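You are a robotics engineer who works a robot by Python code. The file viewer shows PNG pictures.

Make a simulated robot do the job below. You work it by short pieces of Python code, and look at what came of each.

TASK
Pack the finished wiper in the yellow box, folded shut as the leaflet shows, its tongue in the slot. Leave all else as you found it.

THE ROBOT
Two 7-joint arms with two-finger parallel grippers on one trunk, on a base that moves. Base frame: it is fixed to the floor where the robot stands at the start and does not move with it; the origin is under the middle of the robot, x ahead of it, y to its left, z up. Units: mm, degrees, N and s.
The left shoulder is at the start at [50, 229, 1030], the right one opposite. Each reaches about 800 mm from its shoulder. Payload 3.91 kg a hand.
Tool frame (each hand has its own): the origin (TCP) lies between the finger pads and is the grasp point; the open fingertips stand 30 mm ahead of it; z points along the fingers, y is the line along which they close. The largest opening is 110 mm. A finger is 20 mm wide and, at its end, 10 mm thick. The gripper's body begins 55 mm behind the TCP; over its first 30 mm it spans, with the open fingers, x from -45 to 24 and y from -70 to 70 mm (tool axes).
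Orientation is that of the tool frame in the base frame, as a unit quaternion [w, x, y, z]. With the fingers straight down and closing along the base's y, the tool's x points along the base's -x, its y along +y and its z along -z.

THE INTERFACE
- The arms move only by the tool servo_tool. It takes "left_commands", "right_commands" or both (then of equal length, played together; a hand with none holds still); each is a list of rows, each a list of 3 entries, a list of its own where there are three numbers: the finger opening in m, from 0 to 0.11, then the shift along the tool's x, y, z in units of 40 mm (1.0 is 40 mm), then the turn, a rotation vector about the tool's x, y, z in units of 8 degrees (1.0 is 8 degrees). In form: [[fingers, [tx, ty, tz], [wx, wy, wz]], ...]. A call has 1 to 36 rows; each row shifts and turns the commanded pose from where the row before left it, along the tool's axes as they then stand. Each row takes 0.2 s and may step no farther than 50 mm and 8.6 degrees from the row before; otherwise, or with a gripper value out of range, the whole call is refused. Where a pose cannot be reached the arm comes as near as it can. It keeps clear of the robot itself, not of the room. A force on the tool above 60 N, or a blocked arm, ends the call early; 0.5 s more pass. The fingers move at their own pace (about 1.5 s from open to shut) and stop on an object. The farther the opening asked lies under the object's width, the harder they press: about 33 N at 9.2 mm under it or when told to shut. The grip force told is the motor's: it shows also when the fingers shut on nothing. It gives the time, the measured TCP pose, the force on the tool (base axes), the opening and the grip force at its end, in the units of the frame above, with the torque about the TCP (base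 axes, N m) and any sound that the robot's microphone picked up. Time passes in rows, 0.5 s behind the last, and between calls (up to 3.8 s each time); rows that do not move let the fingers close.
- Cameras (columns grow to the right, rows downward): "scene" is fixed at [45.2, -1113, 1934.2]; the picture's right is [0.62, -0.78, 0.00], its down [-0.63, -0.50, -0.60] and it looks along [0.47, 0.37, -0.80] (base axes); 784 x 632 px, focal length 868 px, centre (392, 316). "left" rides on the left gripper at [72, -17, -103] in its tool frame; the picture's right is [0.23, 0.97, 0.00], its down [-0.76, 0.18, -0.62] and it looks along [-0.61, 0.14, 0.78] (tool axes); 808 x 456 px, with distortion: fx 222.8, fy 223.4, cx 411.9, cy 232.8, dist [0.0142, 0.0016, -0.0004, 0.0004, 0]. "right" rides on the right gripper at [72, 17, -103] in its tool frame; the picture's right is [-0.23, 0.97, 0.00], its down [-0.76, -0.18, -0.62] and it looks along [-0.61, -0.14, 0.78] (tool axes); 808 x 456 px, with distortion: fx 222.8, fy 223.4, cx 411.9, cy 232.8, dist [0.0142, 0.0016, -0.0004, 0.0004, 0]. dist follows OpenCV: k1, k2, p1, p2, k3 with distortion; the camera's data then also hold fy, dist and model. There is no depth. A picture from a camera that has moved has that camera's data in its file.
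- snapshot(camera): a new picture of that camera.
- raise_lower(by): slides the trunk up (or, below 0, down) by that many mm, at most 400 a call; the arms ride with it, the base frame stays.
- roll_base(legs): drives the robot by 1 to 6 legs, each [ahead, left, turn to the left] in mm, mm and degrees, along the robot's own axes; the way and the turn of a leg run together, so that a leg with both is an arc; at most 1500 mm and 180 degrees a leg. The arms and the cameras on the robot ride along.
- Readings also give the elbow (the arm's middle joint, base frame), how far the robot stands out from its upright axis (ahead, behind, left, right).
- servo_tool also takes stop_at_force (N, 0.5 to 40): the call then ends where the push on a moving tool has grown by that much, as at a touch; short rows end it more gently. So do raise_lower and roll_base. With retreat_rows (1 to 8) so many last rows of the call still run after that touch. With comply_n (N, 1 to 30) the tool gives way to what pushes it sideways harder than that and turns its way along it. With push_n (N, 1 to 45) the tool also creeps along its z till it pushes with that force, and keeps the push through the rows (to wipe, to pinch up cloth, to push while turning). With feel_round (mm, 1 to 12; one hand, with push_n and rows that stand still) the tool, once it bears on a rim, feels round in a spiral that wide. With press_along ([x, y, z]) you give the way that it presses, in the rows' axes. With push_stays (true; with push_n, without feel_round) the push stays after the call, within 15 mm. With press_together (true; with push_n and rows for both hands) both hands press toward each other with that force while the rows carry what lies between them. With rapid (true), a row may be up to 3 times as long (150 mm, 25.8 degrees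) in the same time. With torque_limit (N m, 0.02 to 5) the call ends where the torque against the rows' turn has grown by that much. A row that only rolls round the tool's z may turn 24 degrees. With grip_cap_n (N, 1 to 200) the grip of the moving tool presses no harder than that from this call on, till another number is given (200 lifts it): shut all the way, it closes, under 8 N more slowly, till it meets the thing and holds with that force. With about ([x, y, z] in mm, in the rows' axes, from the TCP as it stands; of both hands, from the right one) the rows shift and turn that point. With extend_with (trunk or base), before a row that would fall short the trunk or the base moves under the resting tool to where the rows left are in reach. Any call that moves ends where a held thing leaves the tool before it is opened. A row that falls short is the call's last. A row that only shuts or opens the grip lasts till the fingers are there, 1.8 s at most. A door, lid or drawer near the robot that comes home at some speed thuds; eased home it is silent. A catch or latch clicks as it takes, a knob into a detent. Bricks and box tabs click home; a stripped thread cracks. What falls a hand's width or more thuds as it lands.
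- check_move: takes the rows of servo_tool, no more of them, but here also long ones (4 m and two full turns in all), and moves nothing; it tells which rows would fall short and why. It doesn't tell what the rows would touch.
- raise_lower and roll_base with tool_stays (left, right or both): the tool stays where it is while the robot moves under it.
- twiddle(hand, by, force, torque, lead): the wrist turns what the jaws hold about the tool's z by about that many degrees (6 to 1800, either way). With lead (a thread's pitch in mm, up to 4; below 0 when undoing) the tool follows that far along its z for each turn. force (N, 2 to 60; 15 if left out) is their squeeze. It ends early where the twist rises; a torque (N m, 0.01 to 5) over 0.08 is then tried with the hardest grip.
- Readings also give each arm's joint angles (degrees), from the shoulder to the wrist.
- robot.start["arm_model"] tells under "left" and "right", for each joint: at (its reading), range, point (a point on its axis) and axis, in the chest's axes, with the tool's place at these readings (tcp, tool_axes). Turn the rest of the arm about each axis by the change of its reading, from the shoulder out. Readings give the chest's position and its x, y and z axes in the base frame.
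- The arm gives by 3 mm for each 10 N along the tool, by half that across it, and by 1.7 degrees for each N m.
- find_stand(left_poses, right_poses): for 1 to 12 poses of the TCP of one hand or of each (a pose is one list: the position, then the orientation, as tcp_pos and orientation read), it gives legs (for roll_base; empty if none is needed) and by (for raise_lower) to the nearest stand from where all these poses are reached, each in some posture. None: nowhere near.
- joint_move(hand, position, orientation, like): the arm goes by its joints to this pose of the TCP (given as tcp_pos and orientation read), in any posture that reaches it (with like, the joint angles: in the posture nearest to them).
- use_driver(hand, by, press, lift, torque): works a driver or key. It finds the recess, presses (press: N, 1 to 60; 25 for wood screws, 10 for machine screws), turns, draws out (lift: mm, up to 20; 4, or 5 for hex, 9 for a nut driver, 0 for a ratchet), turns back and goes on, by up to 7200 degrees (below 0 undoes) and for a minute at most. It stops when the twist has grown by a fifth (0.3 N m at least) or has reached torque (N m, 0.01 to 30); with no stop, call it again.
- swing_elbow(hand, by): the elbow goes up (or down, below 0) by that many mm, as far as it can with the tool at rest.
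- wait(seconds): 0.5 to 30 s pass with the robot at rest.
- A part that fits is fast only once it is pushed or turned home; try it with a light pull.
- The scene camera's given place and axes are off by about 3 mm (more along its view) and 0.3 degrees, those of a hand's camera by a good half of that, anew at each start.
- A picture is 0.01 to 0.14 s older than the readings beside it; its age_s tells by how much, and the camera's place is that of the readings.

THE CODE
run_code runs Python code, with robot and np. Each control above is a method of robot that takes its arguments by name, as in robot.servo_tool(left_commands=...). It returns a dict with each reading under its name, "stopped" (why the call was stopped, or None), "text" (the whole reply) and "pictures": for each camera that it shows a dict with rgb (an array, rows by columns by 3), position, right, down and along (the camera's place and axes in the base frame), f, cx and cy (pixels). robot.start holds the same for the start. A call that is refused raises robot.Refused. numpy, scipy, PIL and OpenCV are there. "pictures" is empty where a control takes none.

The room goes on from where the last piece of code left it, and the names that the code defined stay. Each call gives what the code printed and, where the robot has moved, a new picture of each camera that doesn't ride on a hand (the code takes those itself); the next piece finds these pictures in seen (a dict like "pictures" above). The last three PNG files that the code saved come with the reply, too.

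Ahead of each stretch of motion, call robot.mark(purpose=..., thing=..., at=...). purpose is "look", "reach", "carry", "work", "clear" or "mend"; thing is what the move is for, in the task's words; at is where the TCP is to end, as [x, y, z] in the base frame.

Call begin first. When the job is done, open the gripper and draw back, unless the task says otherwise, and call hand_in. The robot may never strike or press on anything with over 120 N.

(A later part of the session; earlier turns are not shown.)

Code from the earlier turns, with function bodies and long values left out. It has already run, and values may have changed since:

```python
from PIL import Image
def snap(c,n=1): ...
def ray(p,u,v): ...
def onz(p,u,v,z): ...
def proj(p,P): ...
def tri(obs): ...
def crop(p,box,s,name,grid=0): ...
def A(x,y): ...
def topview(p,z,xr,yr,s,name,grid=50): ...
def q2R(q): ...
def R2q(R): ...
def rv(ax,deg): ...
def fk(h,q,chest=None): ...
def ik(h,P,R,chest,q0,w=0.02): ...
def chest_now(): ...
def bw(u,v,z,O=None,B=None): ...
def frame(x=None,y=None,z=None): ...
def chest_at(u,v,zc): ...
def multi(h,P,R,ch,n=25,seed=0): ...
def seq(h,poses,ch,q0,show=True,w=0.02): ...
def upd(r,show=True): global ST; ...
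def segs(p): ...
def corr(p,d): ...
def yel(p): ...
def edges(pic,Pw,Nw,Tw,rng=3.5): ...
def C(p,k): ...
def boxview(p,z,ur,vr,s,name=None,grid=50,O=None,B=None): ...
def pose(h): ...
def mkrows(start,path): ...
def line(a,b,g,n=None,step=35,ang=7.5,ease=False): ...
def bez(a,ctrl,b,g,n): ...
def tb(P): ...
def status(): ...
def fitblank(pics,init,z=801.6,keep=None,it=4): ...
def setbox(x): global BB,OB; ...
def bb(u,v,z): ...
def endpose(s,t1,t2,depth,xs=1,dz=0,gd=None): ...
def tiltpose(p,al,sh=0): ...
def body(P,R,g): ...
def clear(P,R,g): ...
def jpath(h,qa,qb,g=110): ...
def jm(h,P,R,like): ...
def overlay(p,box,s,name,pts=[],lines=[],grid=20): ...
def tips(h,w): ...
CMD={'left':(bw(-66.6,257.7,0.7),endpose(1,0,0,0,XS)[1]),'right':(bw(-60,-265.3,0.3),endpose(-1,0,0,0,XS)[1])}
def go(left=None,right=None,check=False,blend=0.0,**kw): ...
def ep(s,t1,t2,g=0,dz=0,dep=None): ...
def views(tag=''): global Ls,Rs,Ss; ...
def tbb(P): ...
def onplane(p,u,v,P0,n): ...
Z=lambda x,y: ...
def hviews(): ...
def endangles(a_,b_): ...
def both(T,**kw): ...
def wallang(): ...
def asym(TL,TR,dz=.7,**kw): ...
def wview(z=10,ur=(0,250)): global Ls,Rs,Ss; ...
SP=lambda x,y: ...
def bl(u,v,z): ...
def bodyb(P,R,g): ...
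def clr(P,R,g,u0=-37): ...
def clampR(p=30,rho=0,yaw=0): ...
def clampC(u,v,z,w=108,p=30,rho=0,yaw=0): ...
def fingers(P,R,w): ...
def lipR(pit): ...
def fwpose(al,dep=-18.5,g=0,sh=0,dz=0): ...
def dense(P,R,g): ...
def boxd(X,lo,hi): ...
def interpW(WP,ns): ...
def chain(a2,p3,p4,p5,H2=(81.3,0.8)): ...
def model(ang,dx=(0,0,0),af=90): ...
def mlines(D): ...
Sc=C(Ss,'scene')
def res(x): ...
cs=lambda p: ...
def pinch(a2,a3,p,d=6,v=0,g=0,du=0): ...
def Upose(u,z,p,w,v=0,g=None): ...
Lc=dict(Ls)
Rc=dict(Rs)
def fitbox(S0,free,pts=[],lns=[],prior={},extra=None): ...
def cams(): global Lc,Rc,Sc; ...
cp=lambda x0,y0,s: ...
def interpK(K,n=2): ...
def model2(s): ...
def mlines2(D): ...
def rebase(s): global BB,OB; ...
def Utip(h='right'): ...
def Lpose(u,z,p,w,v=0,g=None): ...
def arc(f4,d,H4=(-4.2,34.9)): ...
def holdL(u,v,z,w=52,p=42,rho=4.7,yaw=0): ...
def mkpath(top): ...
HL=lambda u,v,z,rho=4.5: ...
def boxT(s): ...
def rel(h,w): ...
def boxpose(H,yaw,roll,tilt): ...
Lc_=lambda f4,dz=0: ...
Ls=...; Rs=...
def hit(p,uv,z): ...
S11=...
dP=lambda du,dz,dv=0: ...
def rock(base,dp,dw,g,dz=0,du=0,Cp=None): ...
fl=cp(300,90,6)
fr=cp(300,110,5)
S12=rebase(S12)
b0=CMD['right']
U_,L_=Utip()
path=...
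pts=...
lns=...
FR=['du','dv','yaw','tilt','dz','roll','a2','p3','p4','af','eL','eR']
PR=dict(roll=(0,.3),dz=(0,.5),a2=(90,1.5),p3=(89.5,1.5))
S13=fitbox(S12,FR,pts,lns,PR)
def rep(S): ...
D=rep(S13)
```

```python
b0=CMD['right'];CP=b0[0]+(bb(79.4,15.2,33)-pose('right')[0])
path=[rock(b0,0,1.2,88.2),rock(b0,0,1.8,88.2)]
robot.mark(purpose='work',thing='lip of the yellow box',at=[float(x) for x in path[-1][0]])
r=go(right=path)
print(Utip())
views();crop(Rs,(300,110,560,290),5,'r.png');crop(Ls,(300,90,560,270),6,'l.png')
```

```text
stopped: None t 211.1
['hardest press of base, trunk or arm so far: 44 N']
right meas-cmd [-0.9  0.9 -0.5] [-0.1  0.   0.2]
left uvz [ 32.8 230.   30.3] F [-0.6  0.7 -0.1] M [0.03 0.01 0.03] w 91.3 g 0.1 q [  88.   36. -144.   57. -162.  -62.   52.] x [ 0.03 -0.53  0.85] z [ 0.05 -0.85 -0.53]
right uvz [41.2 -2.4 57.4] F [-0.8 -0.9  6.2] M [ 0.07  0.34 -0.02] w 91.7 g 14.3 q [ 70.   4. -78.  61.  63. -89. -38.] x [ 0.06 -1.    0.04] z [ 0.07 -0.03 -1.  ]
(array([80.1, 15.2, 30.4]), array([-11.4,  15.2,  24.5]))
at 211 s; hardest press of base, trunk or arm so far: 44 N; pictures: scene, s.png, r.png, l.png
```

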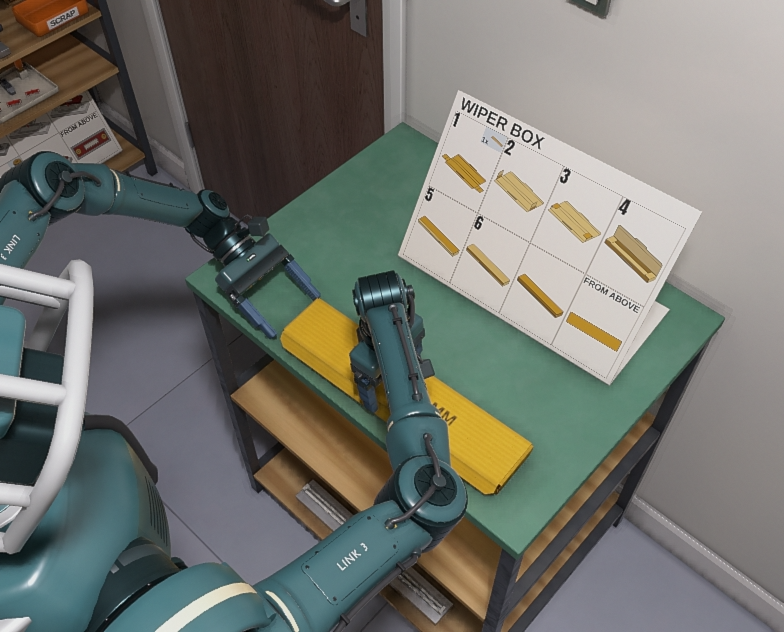

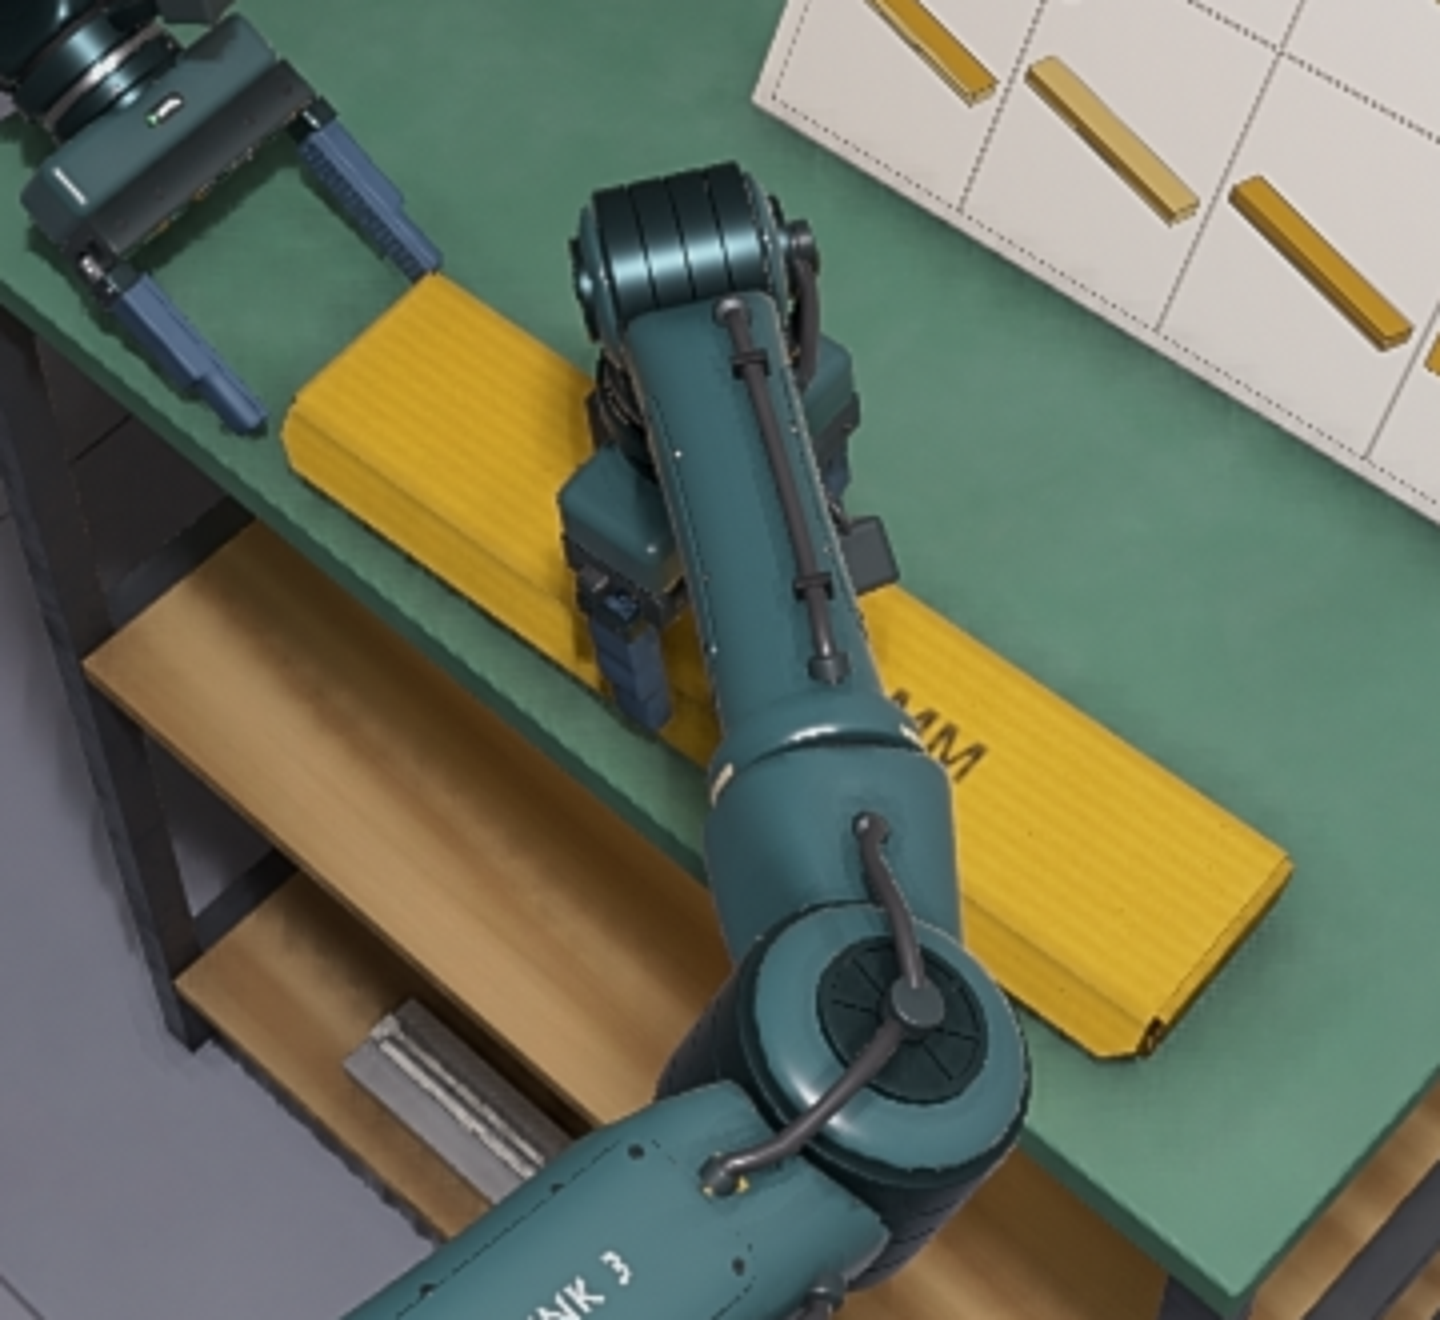

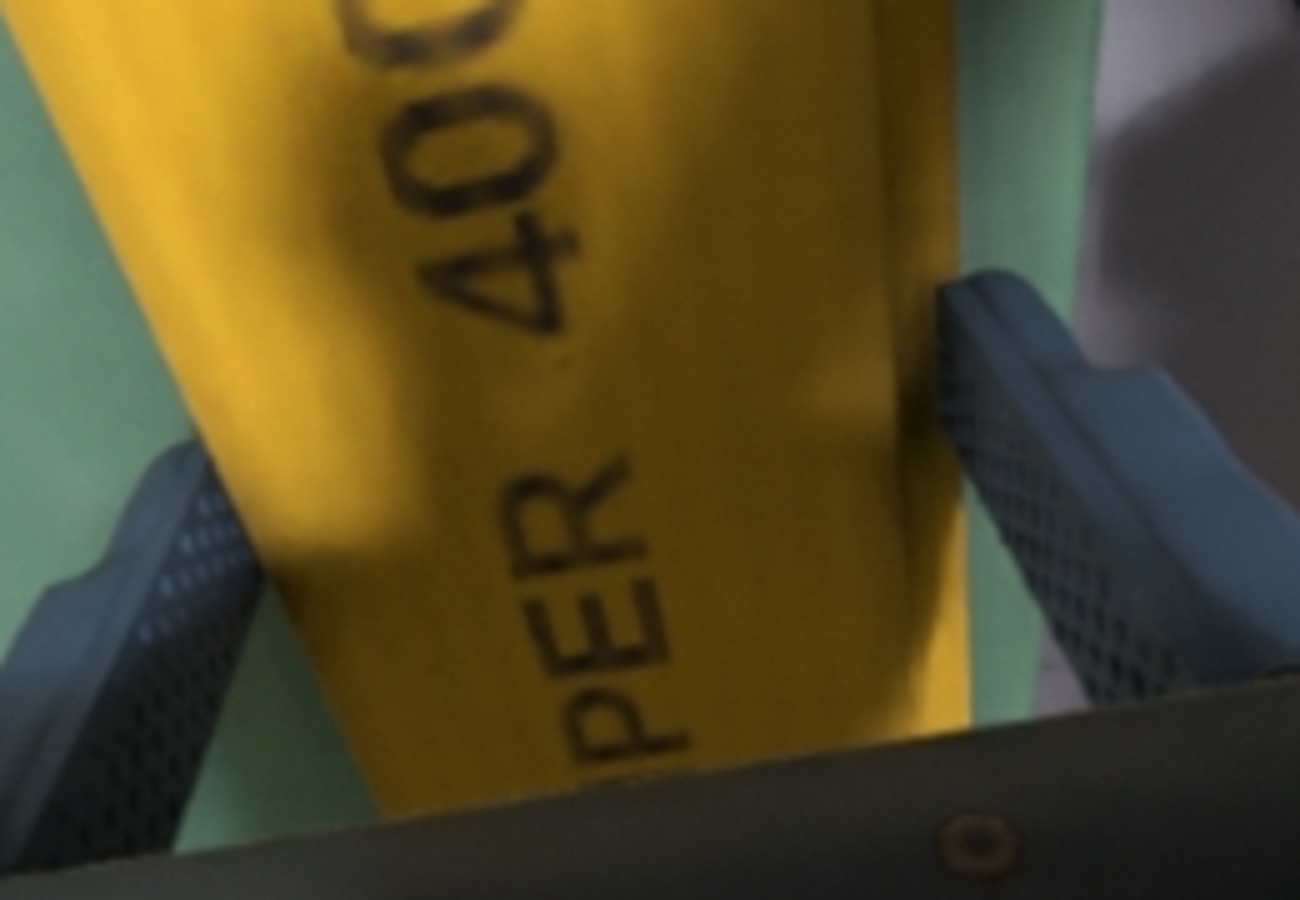

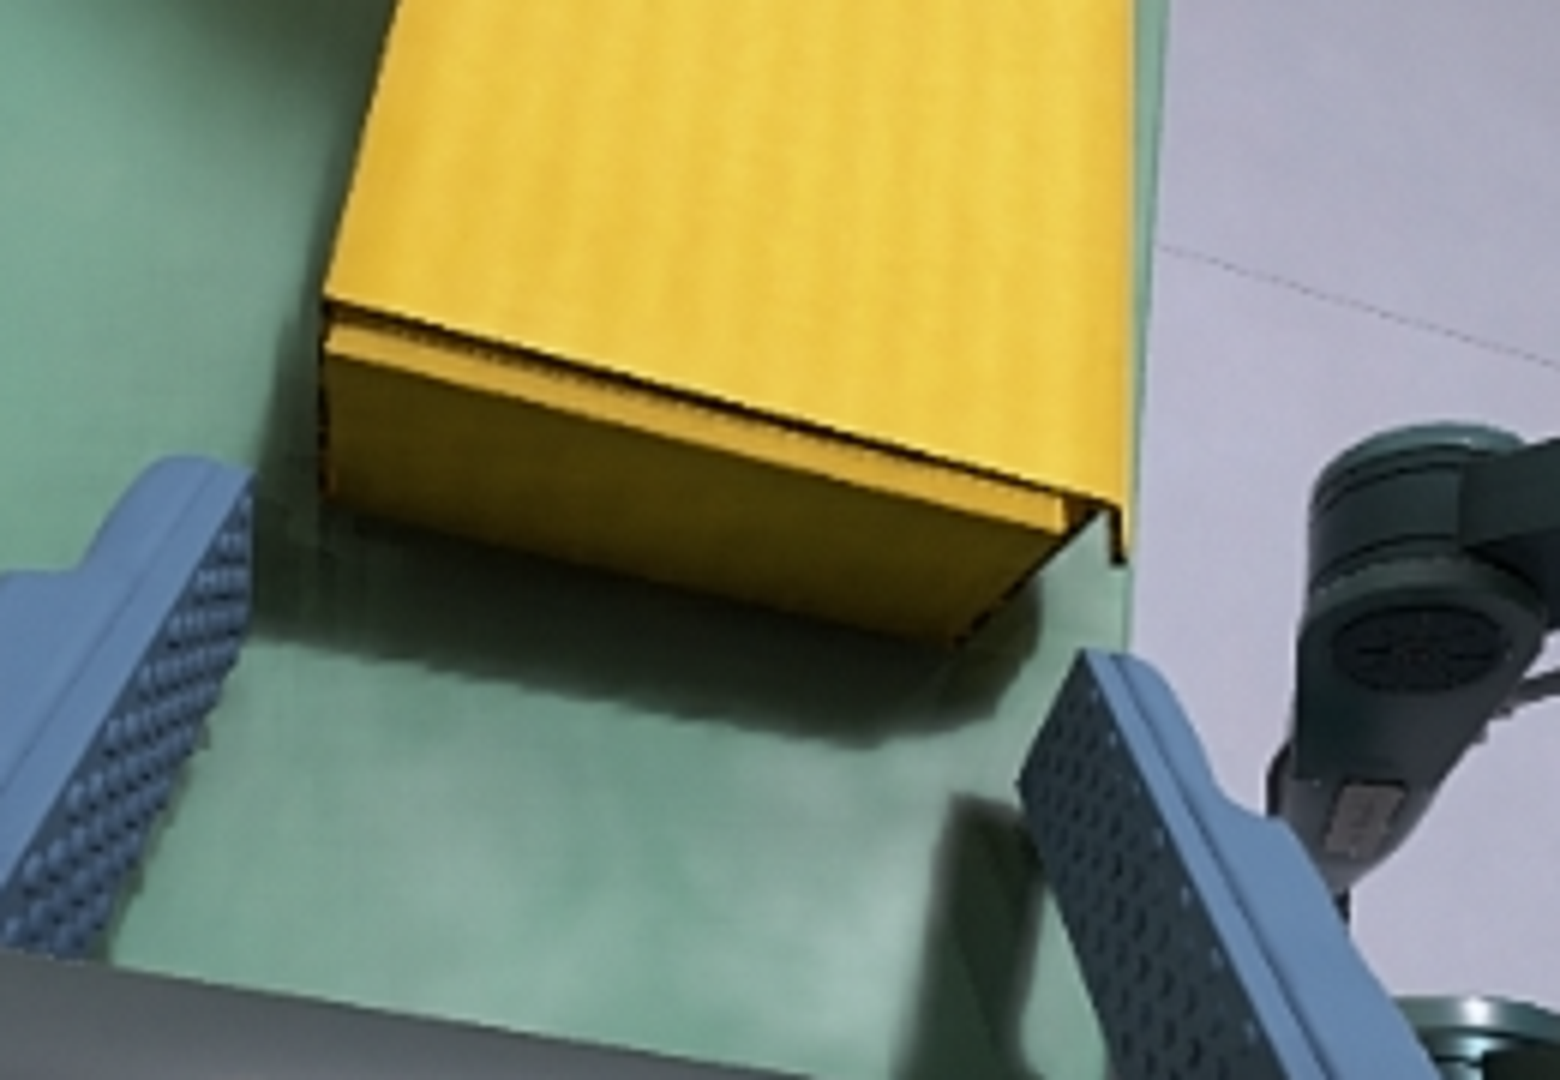

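```python
cams()
pts=[(Lc,'H3L',fl(327,298),1),(Lc,'H4L',fl(1116,502),1),(Lc,'chL',fl(1119,563),1),(Lc,'H1L',fl(960,643),1),(Lc,'H2L',fl(325,502),1),(Lc,'HdfL',fl(1066,536),1),(Lc,'HdbL',fl(328,349),1),(Lc,'fwL',fl(1100,511),.7),
(Sc,'H3R',SP(1284,852),1.5),(Sc,'chR',SP(1136,1053),1.5),(Sc,'H5R',SP(1103,1059),1.5),(Sc,'HdbR',SP(1293,866),1.5),(Sc,'H3L',SP(433,273),1.5),(Sc,'H5L',SP(294,468),1.5)]
lns=[(Lc,('H3L','H3R'),fl(398,0),.7),(Rc,('H3L','H3R'),fr(0,18),.5),(Rc,('H3L','H3R'),fr(380,816),.5),(Rc,('H5L','H5R'),fr(955,20),.5),(Rc,('H5L','H5R'),fr(971,700),.5),(Rc,('H4L','H4R'),fr(872,20),.5),(Rc,('H4L','H4R'),fr(912,660),.5)]
S14=fitbox(S13,FR,pts,lns,PR)
D=rep(S14)
overlay(Lc,(420,140,540,220),12,'l.png',lines=mlines2(D))
overlay(Sc,(320,350,400,430),14,'s2.png',lines=mlines2(D))
crop(Sc,(320,350,400,430),14,'s3.png')
```

```text
{'du': (-0.6, 0.4), 'dv': (0.0, 0.4), 'yaw': (-0.2, 0.1), 'tilt': (2.2, 0.5), 'dz': (-0.0, 0.4), 'roll': (-0.2, 0.2), 'a2': (90.8, 0.7), 'p3': (89.0, 0.7), 'p4': (55.4, 2.2), 'af': (88.5, 1.8), 'eL': (82.2, 1.0), 'eR': (83.1, 1.8)}
[-0.2  0.2  0.   0.6  0.8  1.   0.1  0.6 -0.3 -1.2  1.   0.4  0.3 -0.2  0.1 -0.3  1.8  1.3 -0.4 -0.4 -0.9 -0.9  0.2 -0.3  2.  -0.1  0.1 -0.5 -0.5 -1.  -1.2
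  0.6  0.3  1.2  0.7 -0.7 -0.   0.6 -0.4]
H3 [78.9  0.  37.9]; H4 [-5.6  0.3 35. ]; H5 [-17.6   0.3  16.1]; H1 [-2.2  0.2  0.8]; H2 [80.6 -0.1  3.9]; fw [-4.3  0.3 34. ]; tt [-6.5  0.2  9.8]; s0 [-2.7  0.2  8. ]; s1 [-3.1  0.2 14.8];
at 211 s; hardest press of base, trunk or arm so far: 44 N; pictures: l.png, s2.png, s3.png
```

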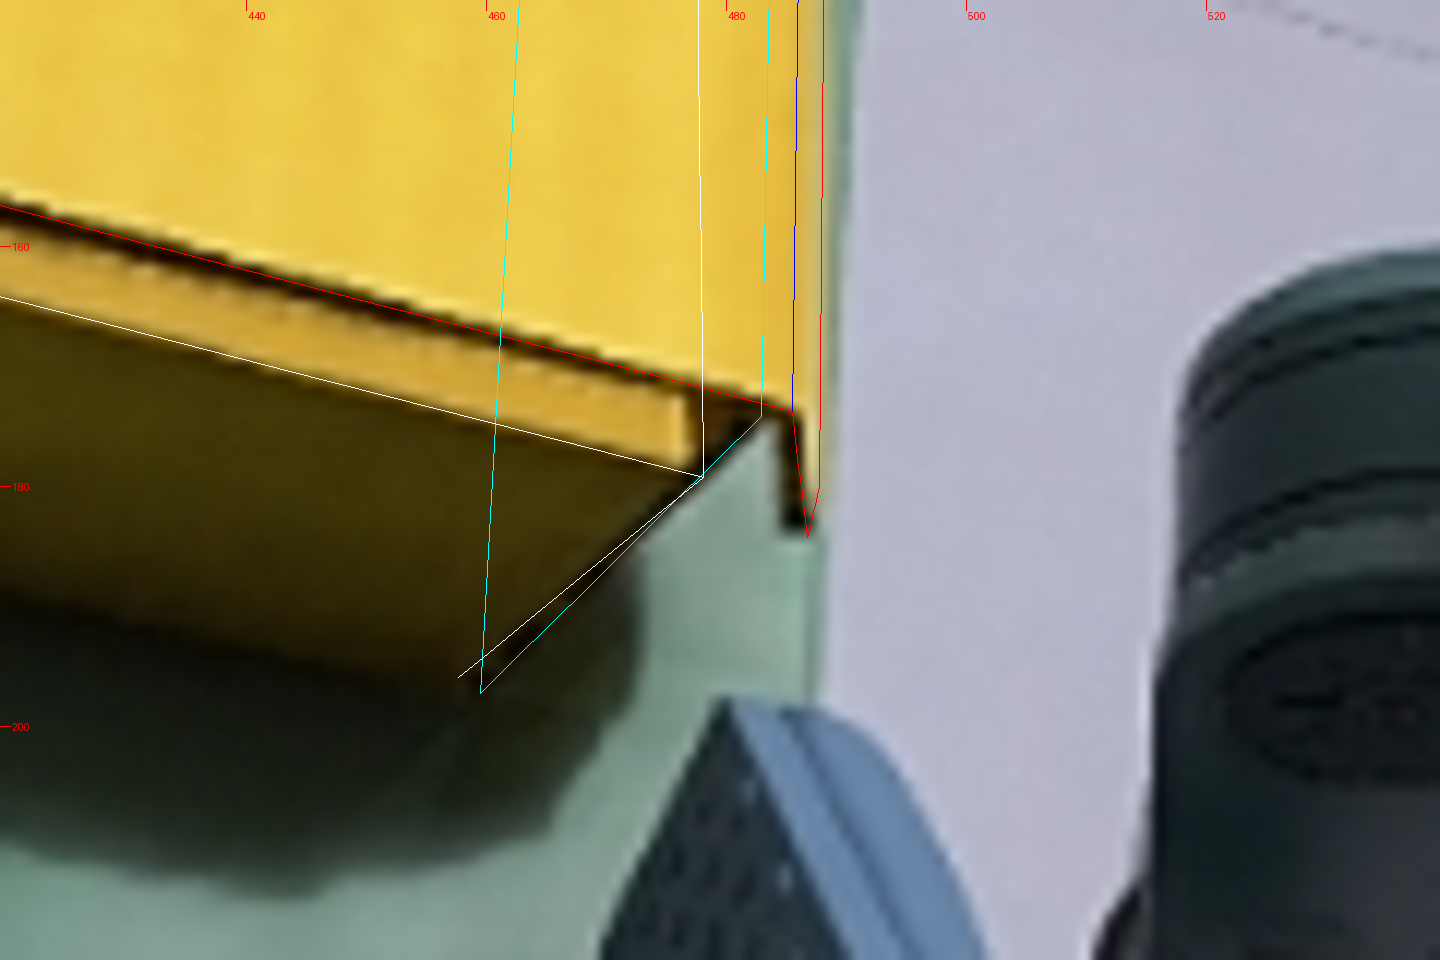

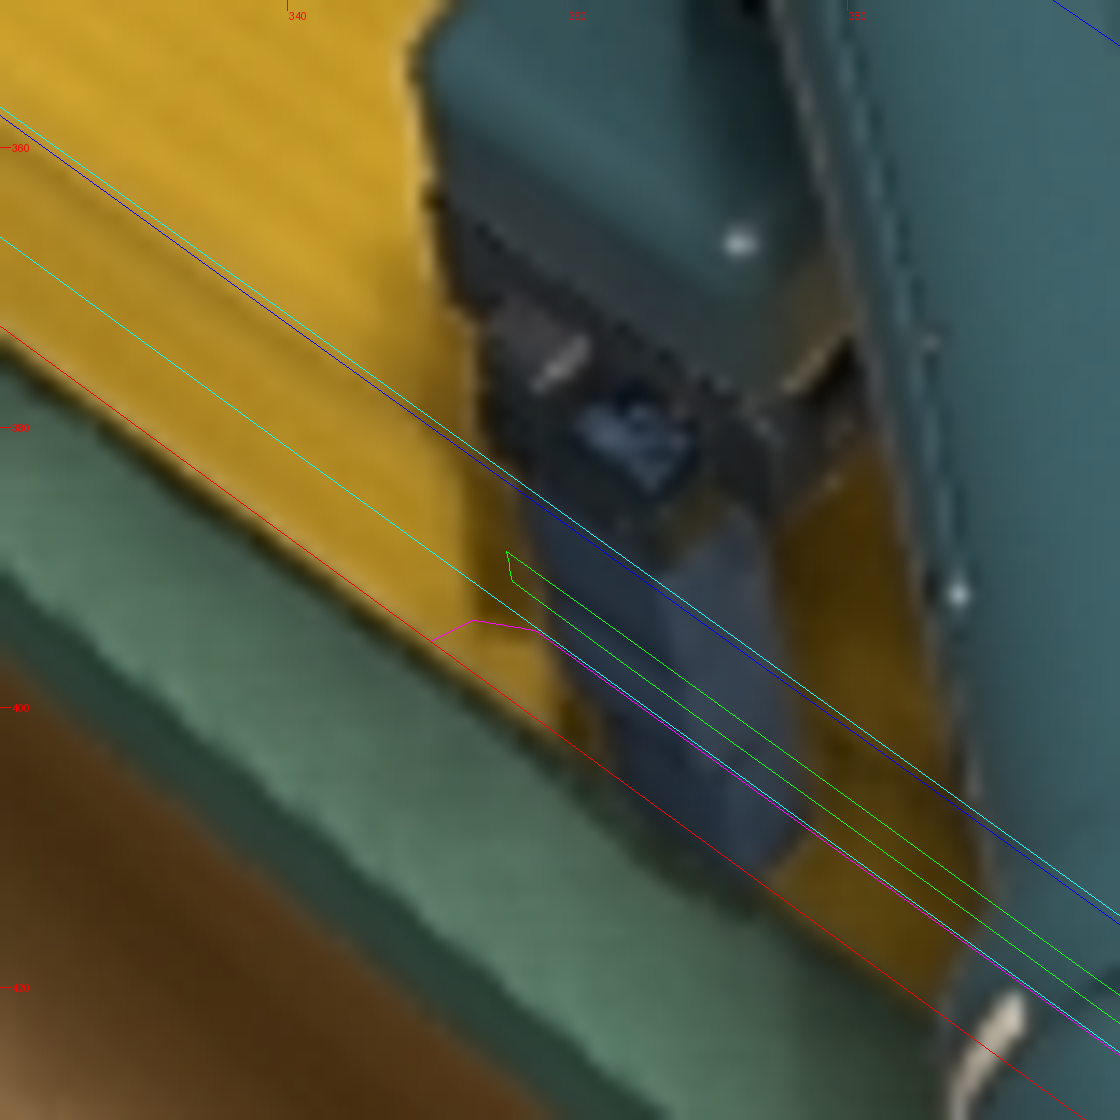

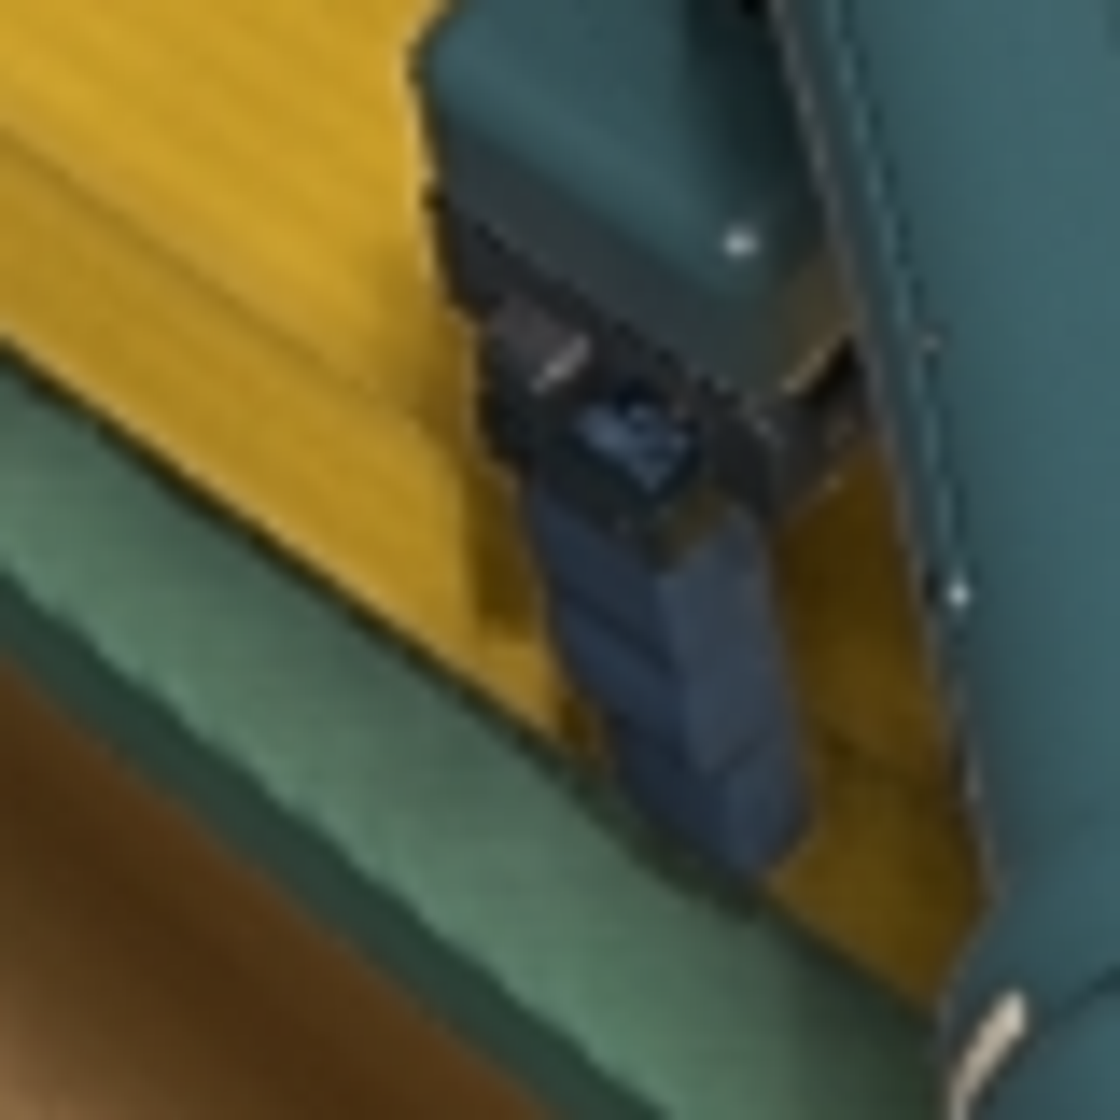

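```python
b0=CMD['right'];CP=b0[0]+(bb(79.6,15.2,37)-pose('right')[0])
path=[rock(b0,0.9,0,88.2),rock(b0,1.8,0,88.2)]
robot.mark(purpose='work',thing='lip of the yellow box',at=[float(x) for x in path[-1][0]])
Lprev=Ls
r=go(right=path)
print(Utip())
views();crop(Rs,(300,110,560,290),5,'r.png');crop(Ls,(300,90,560,270),6,'l.png')
im=Image.new('RGB',(1680,840))
for i,p in enumerate((Lprev,Ls)): im.paste(Image.fromarray(p['rgb']).crop((440,145,500,205)).resize((840,840),Image.BICUBIC),(840*i,0))
im.save('c.png')
```

```text
stopped: None t 212.0
['hardest press of base, trunk or arm so far: 44 N']
right meas-cmd [-0.7 -0.3 -2.1] [ 0.1 -0.3  0.2]
left uvz [ 33.1 229.9  30.2] F [0.2 0.2 0.1] M [ 0.   -0.03  0.05] w 91.3 g 0.2 q [  88.   36. -144.   57. -162.  -62.   52.] x [ 0.03 -0.53  0.85] z [ 0.05 -0.85 -0.53]
right uvz [42.  -3.5 57.2] F [ 1.7 -0.6  2.9] M [0.   0.17 0.03] w 91.6 g 13.9 q [ 70.   3. -77.  59.  64. -89. -39.] x [ 0.06 -1.    0.04] z [ 0.04 -0.03 -1.  ]
(array([80.1, 14. , 29. ]), array([-11.4,  14.2,  25.5]))
at 212 s; hardest press of base, trunk or arm so far: 44 N; pictures: scene, r.png, l.png, c.png
```

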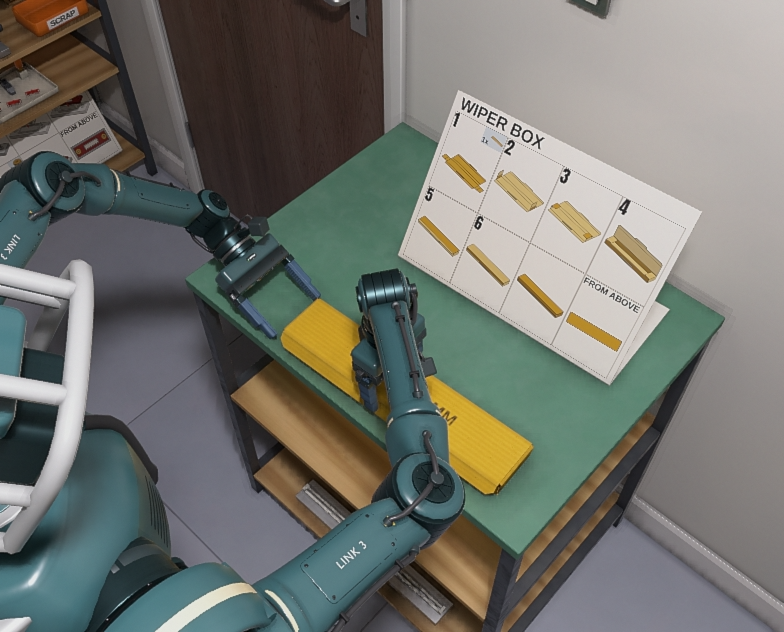

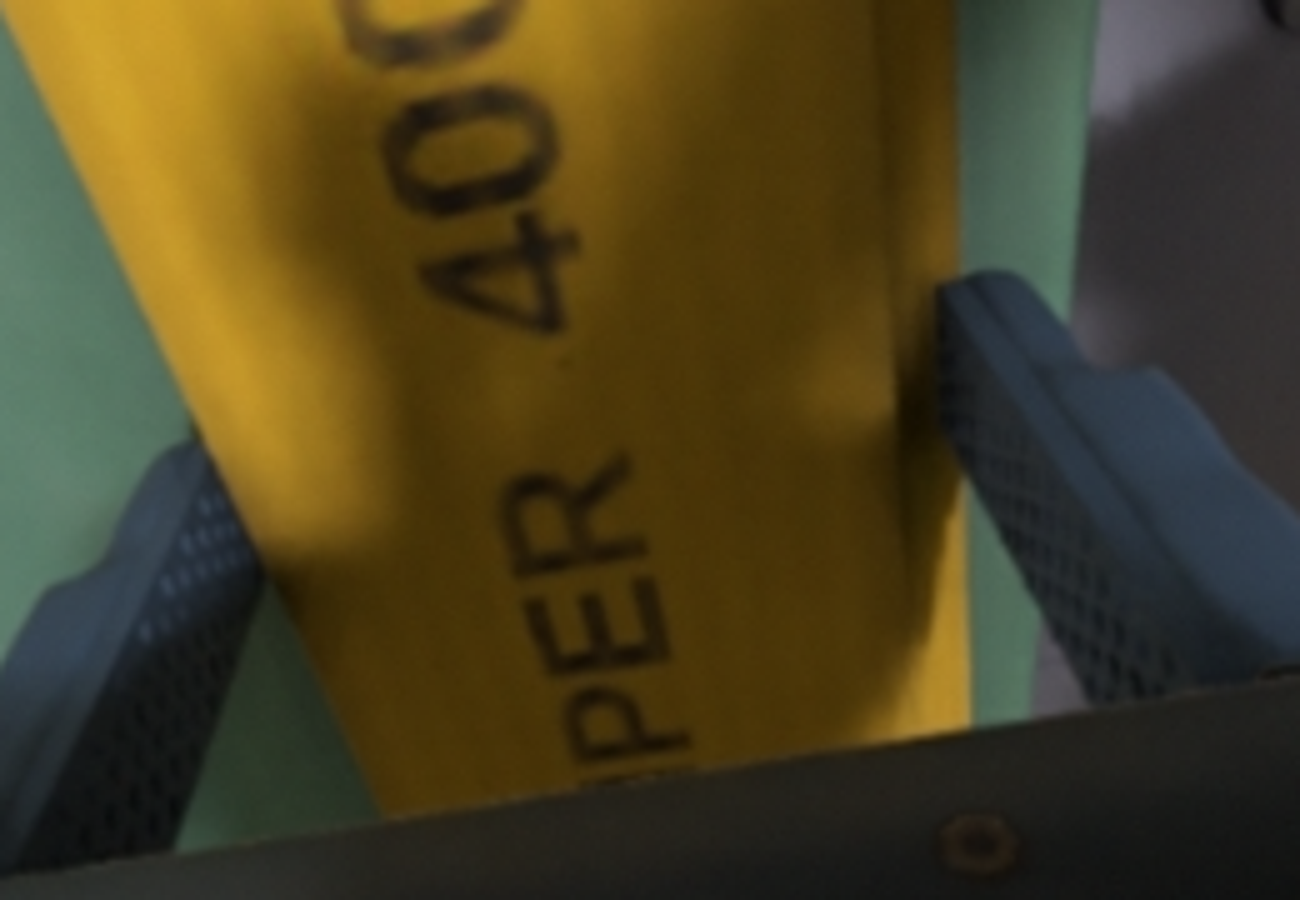

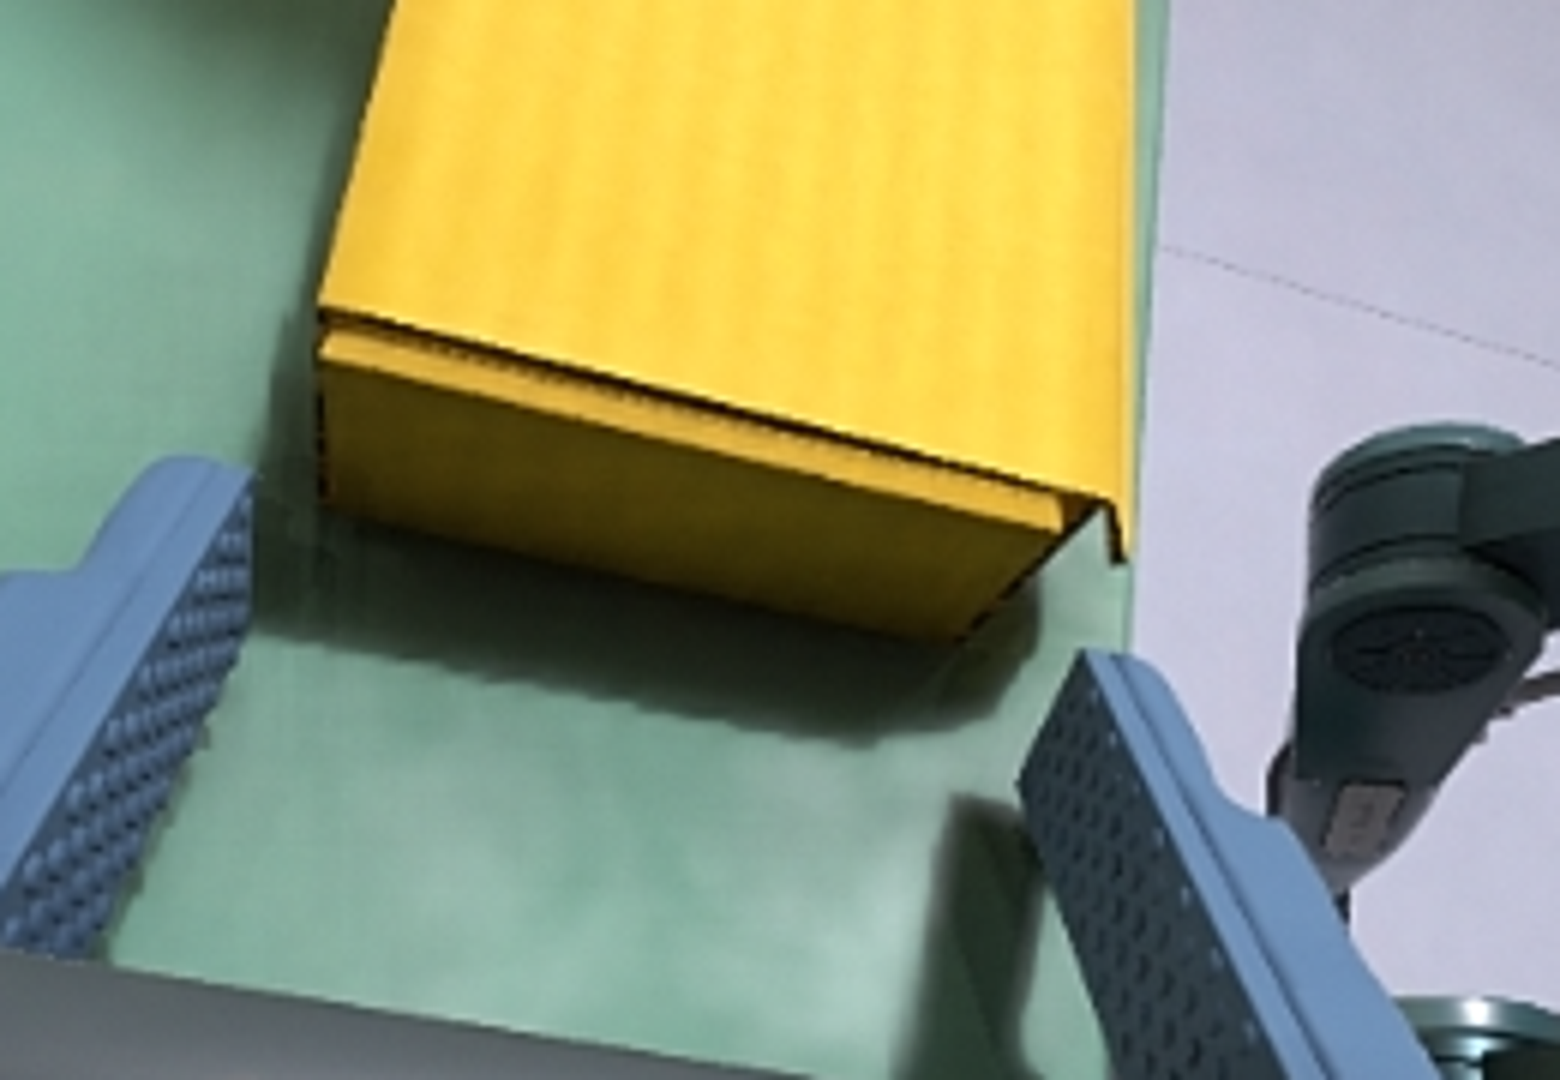

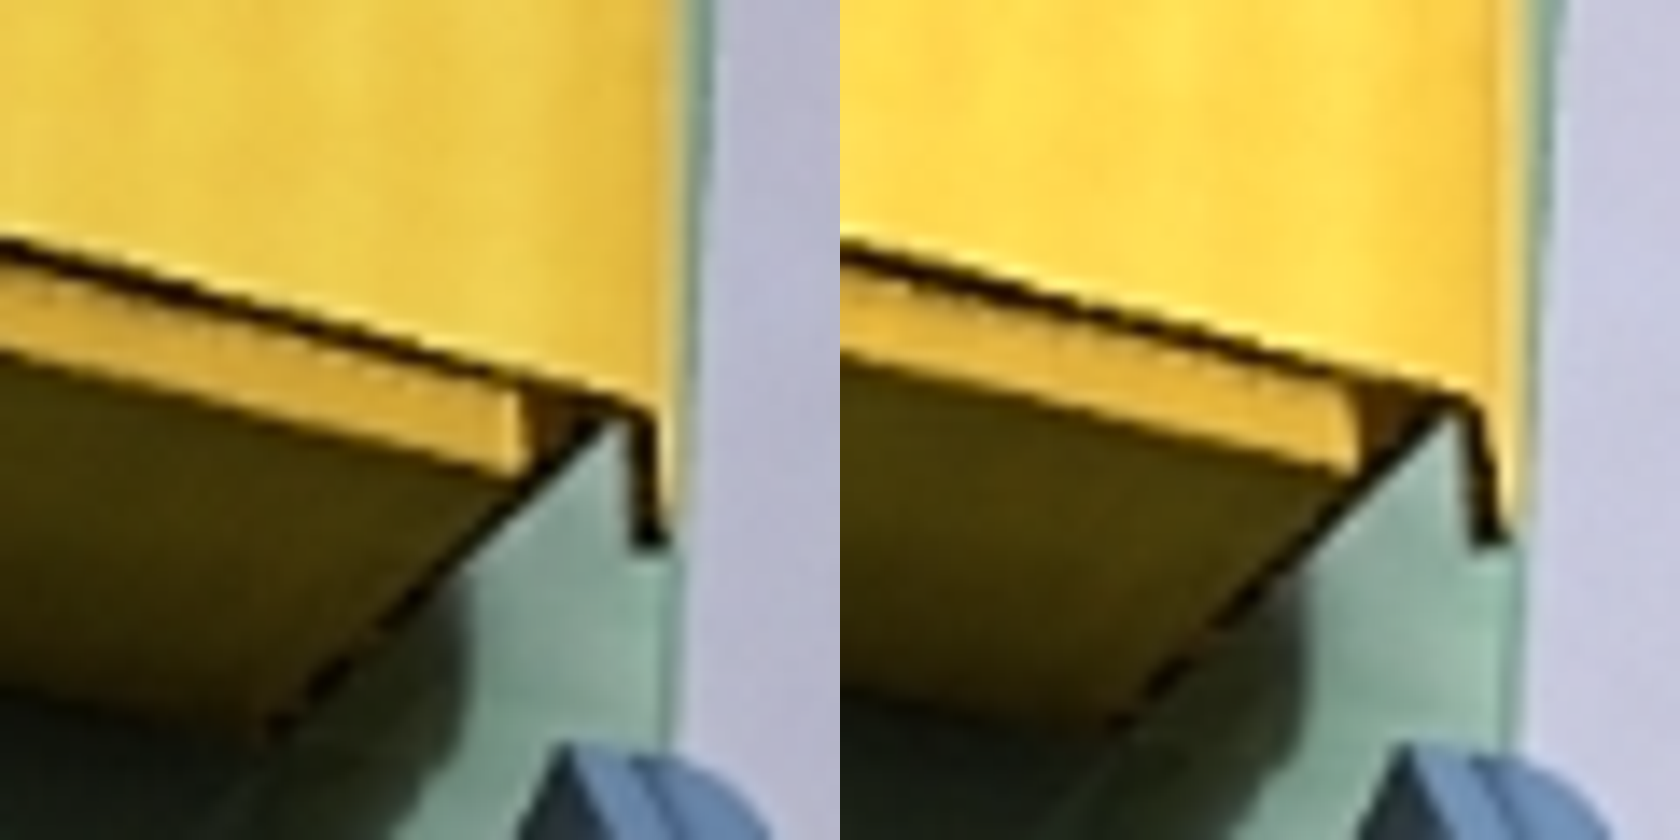

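```python
b0=CMD['right'];CP=b0[0]+(bb(80,14,37)-pose('right')[0])
path=[rock(b0,0.5,0.2,88.2,dz=0.7),rock(b0,0.5,1.6,88.2,dz=0.7),rock(b0,0.5,3.0,85.1,dz=0.7)]
robot.mark(purpose='work',thing='tongue into the slot',at=[float(x) for x in path[-1][0]])
Lprev=Ls
r=go(right=path)
print(Utip())
views();crop(Rs,(300,110,560,290),5,'r.png');crop(Ls,(300,90,560,270),6,'l.png')
def cmpL():
    im=Image.new('RGB',(1680,840))
    for i,p in enumerate((Lprev,Ls)): im.paste(Image.fromarray(p['rgb']).crop((440,145,500,205)).resize((840,840),Image.BICUBIC),(840*i,0))
    im.save('c.png')
cmpL()
```

```text
stopped: None t 213.2
['hardest press of base, trunk or arm so far: 44 N']
right meas-cmd [-1.3  0.8 -0.7] [ 0.2 -0.2  0.2]
left uvz [ 32.9 229.9  30.3] F [-0.1 -0.9 -0.2] M [-0.   -0.07 -0.05] w 91.3 g 0.0 q [  88.   36. -144.   57. -162.  -62.   52.] x [ 0.04 -0.52  0.85] z [ 0.05 -0.85 -0.53]
right uvz [43.1 -2.3 59.8] F [-2.  -1.3  5.5] M [0.09 0.32 0.01] w 90.2 g 19.4 q [ 70.   2. -77.  58.  64. -90. -40.] x [ 0.06 -1.    0.03] z [ 0.03 -0.03 -1.  ]
(array([80.3, 15.2, 31.1]), array([-9.9, 15.3, 28.5]))
at 213 s; hardest press of base, trunk or arm so far: 44 N; pictures: scene, r.png, l.png, c.png
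```

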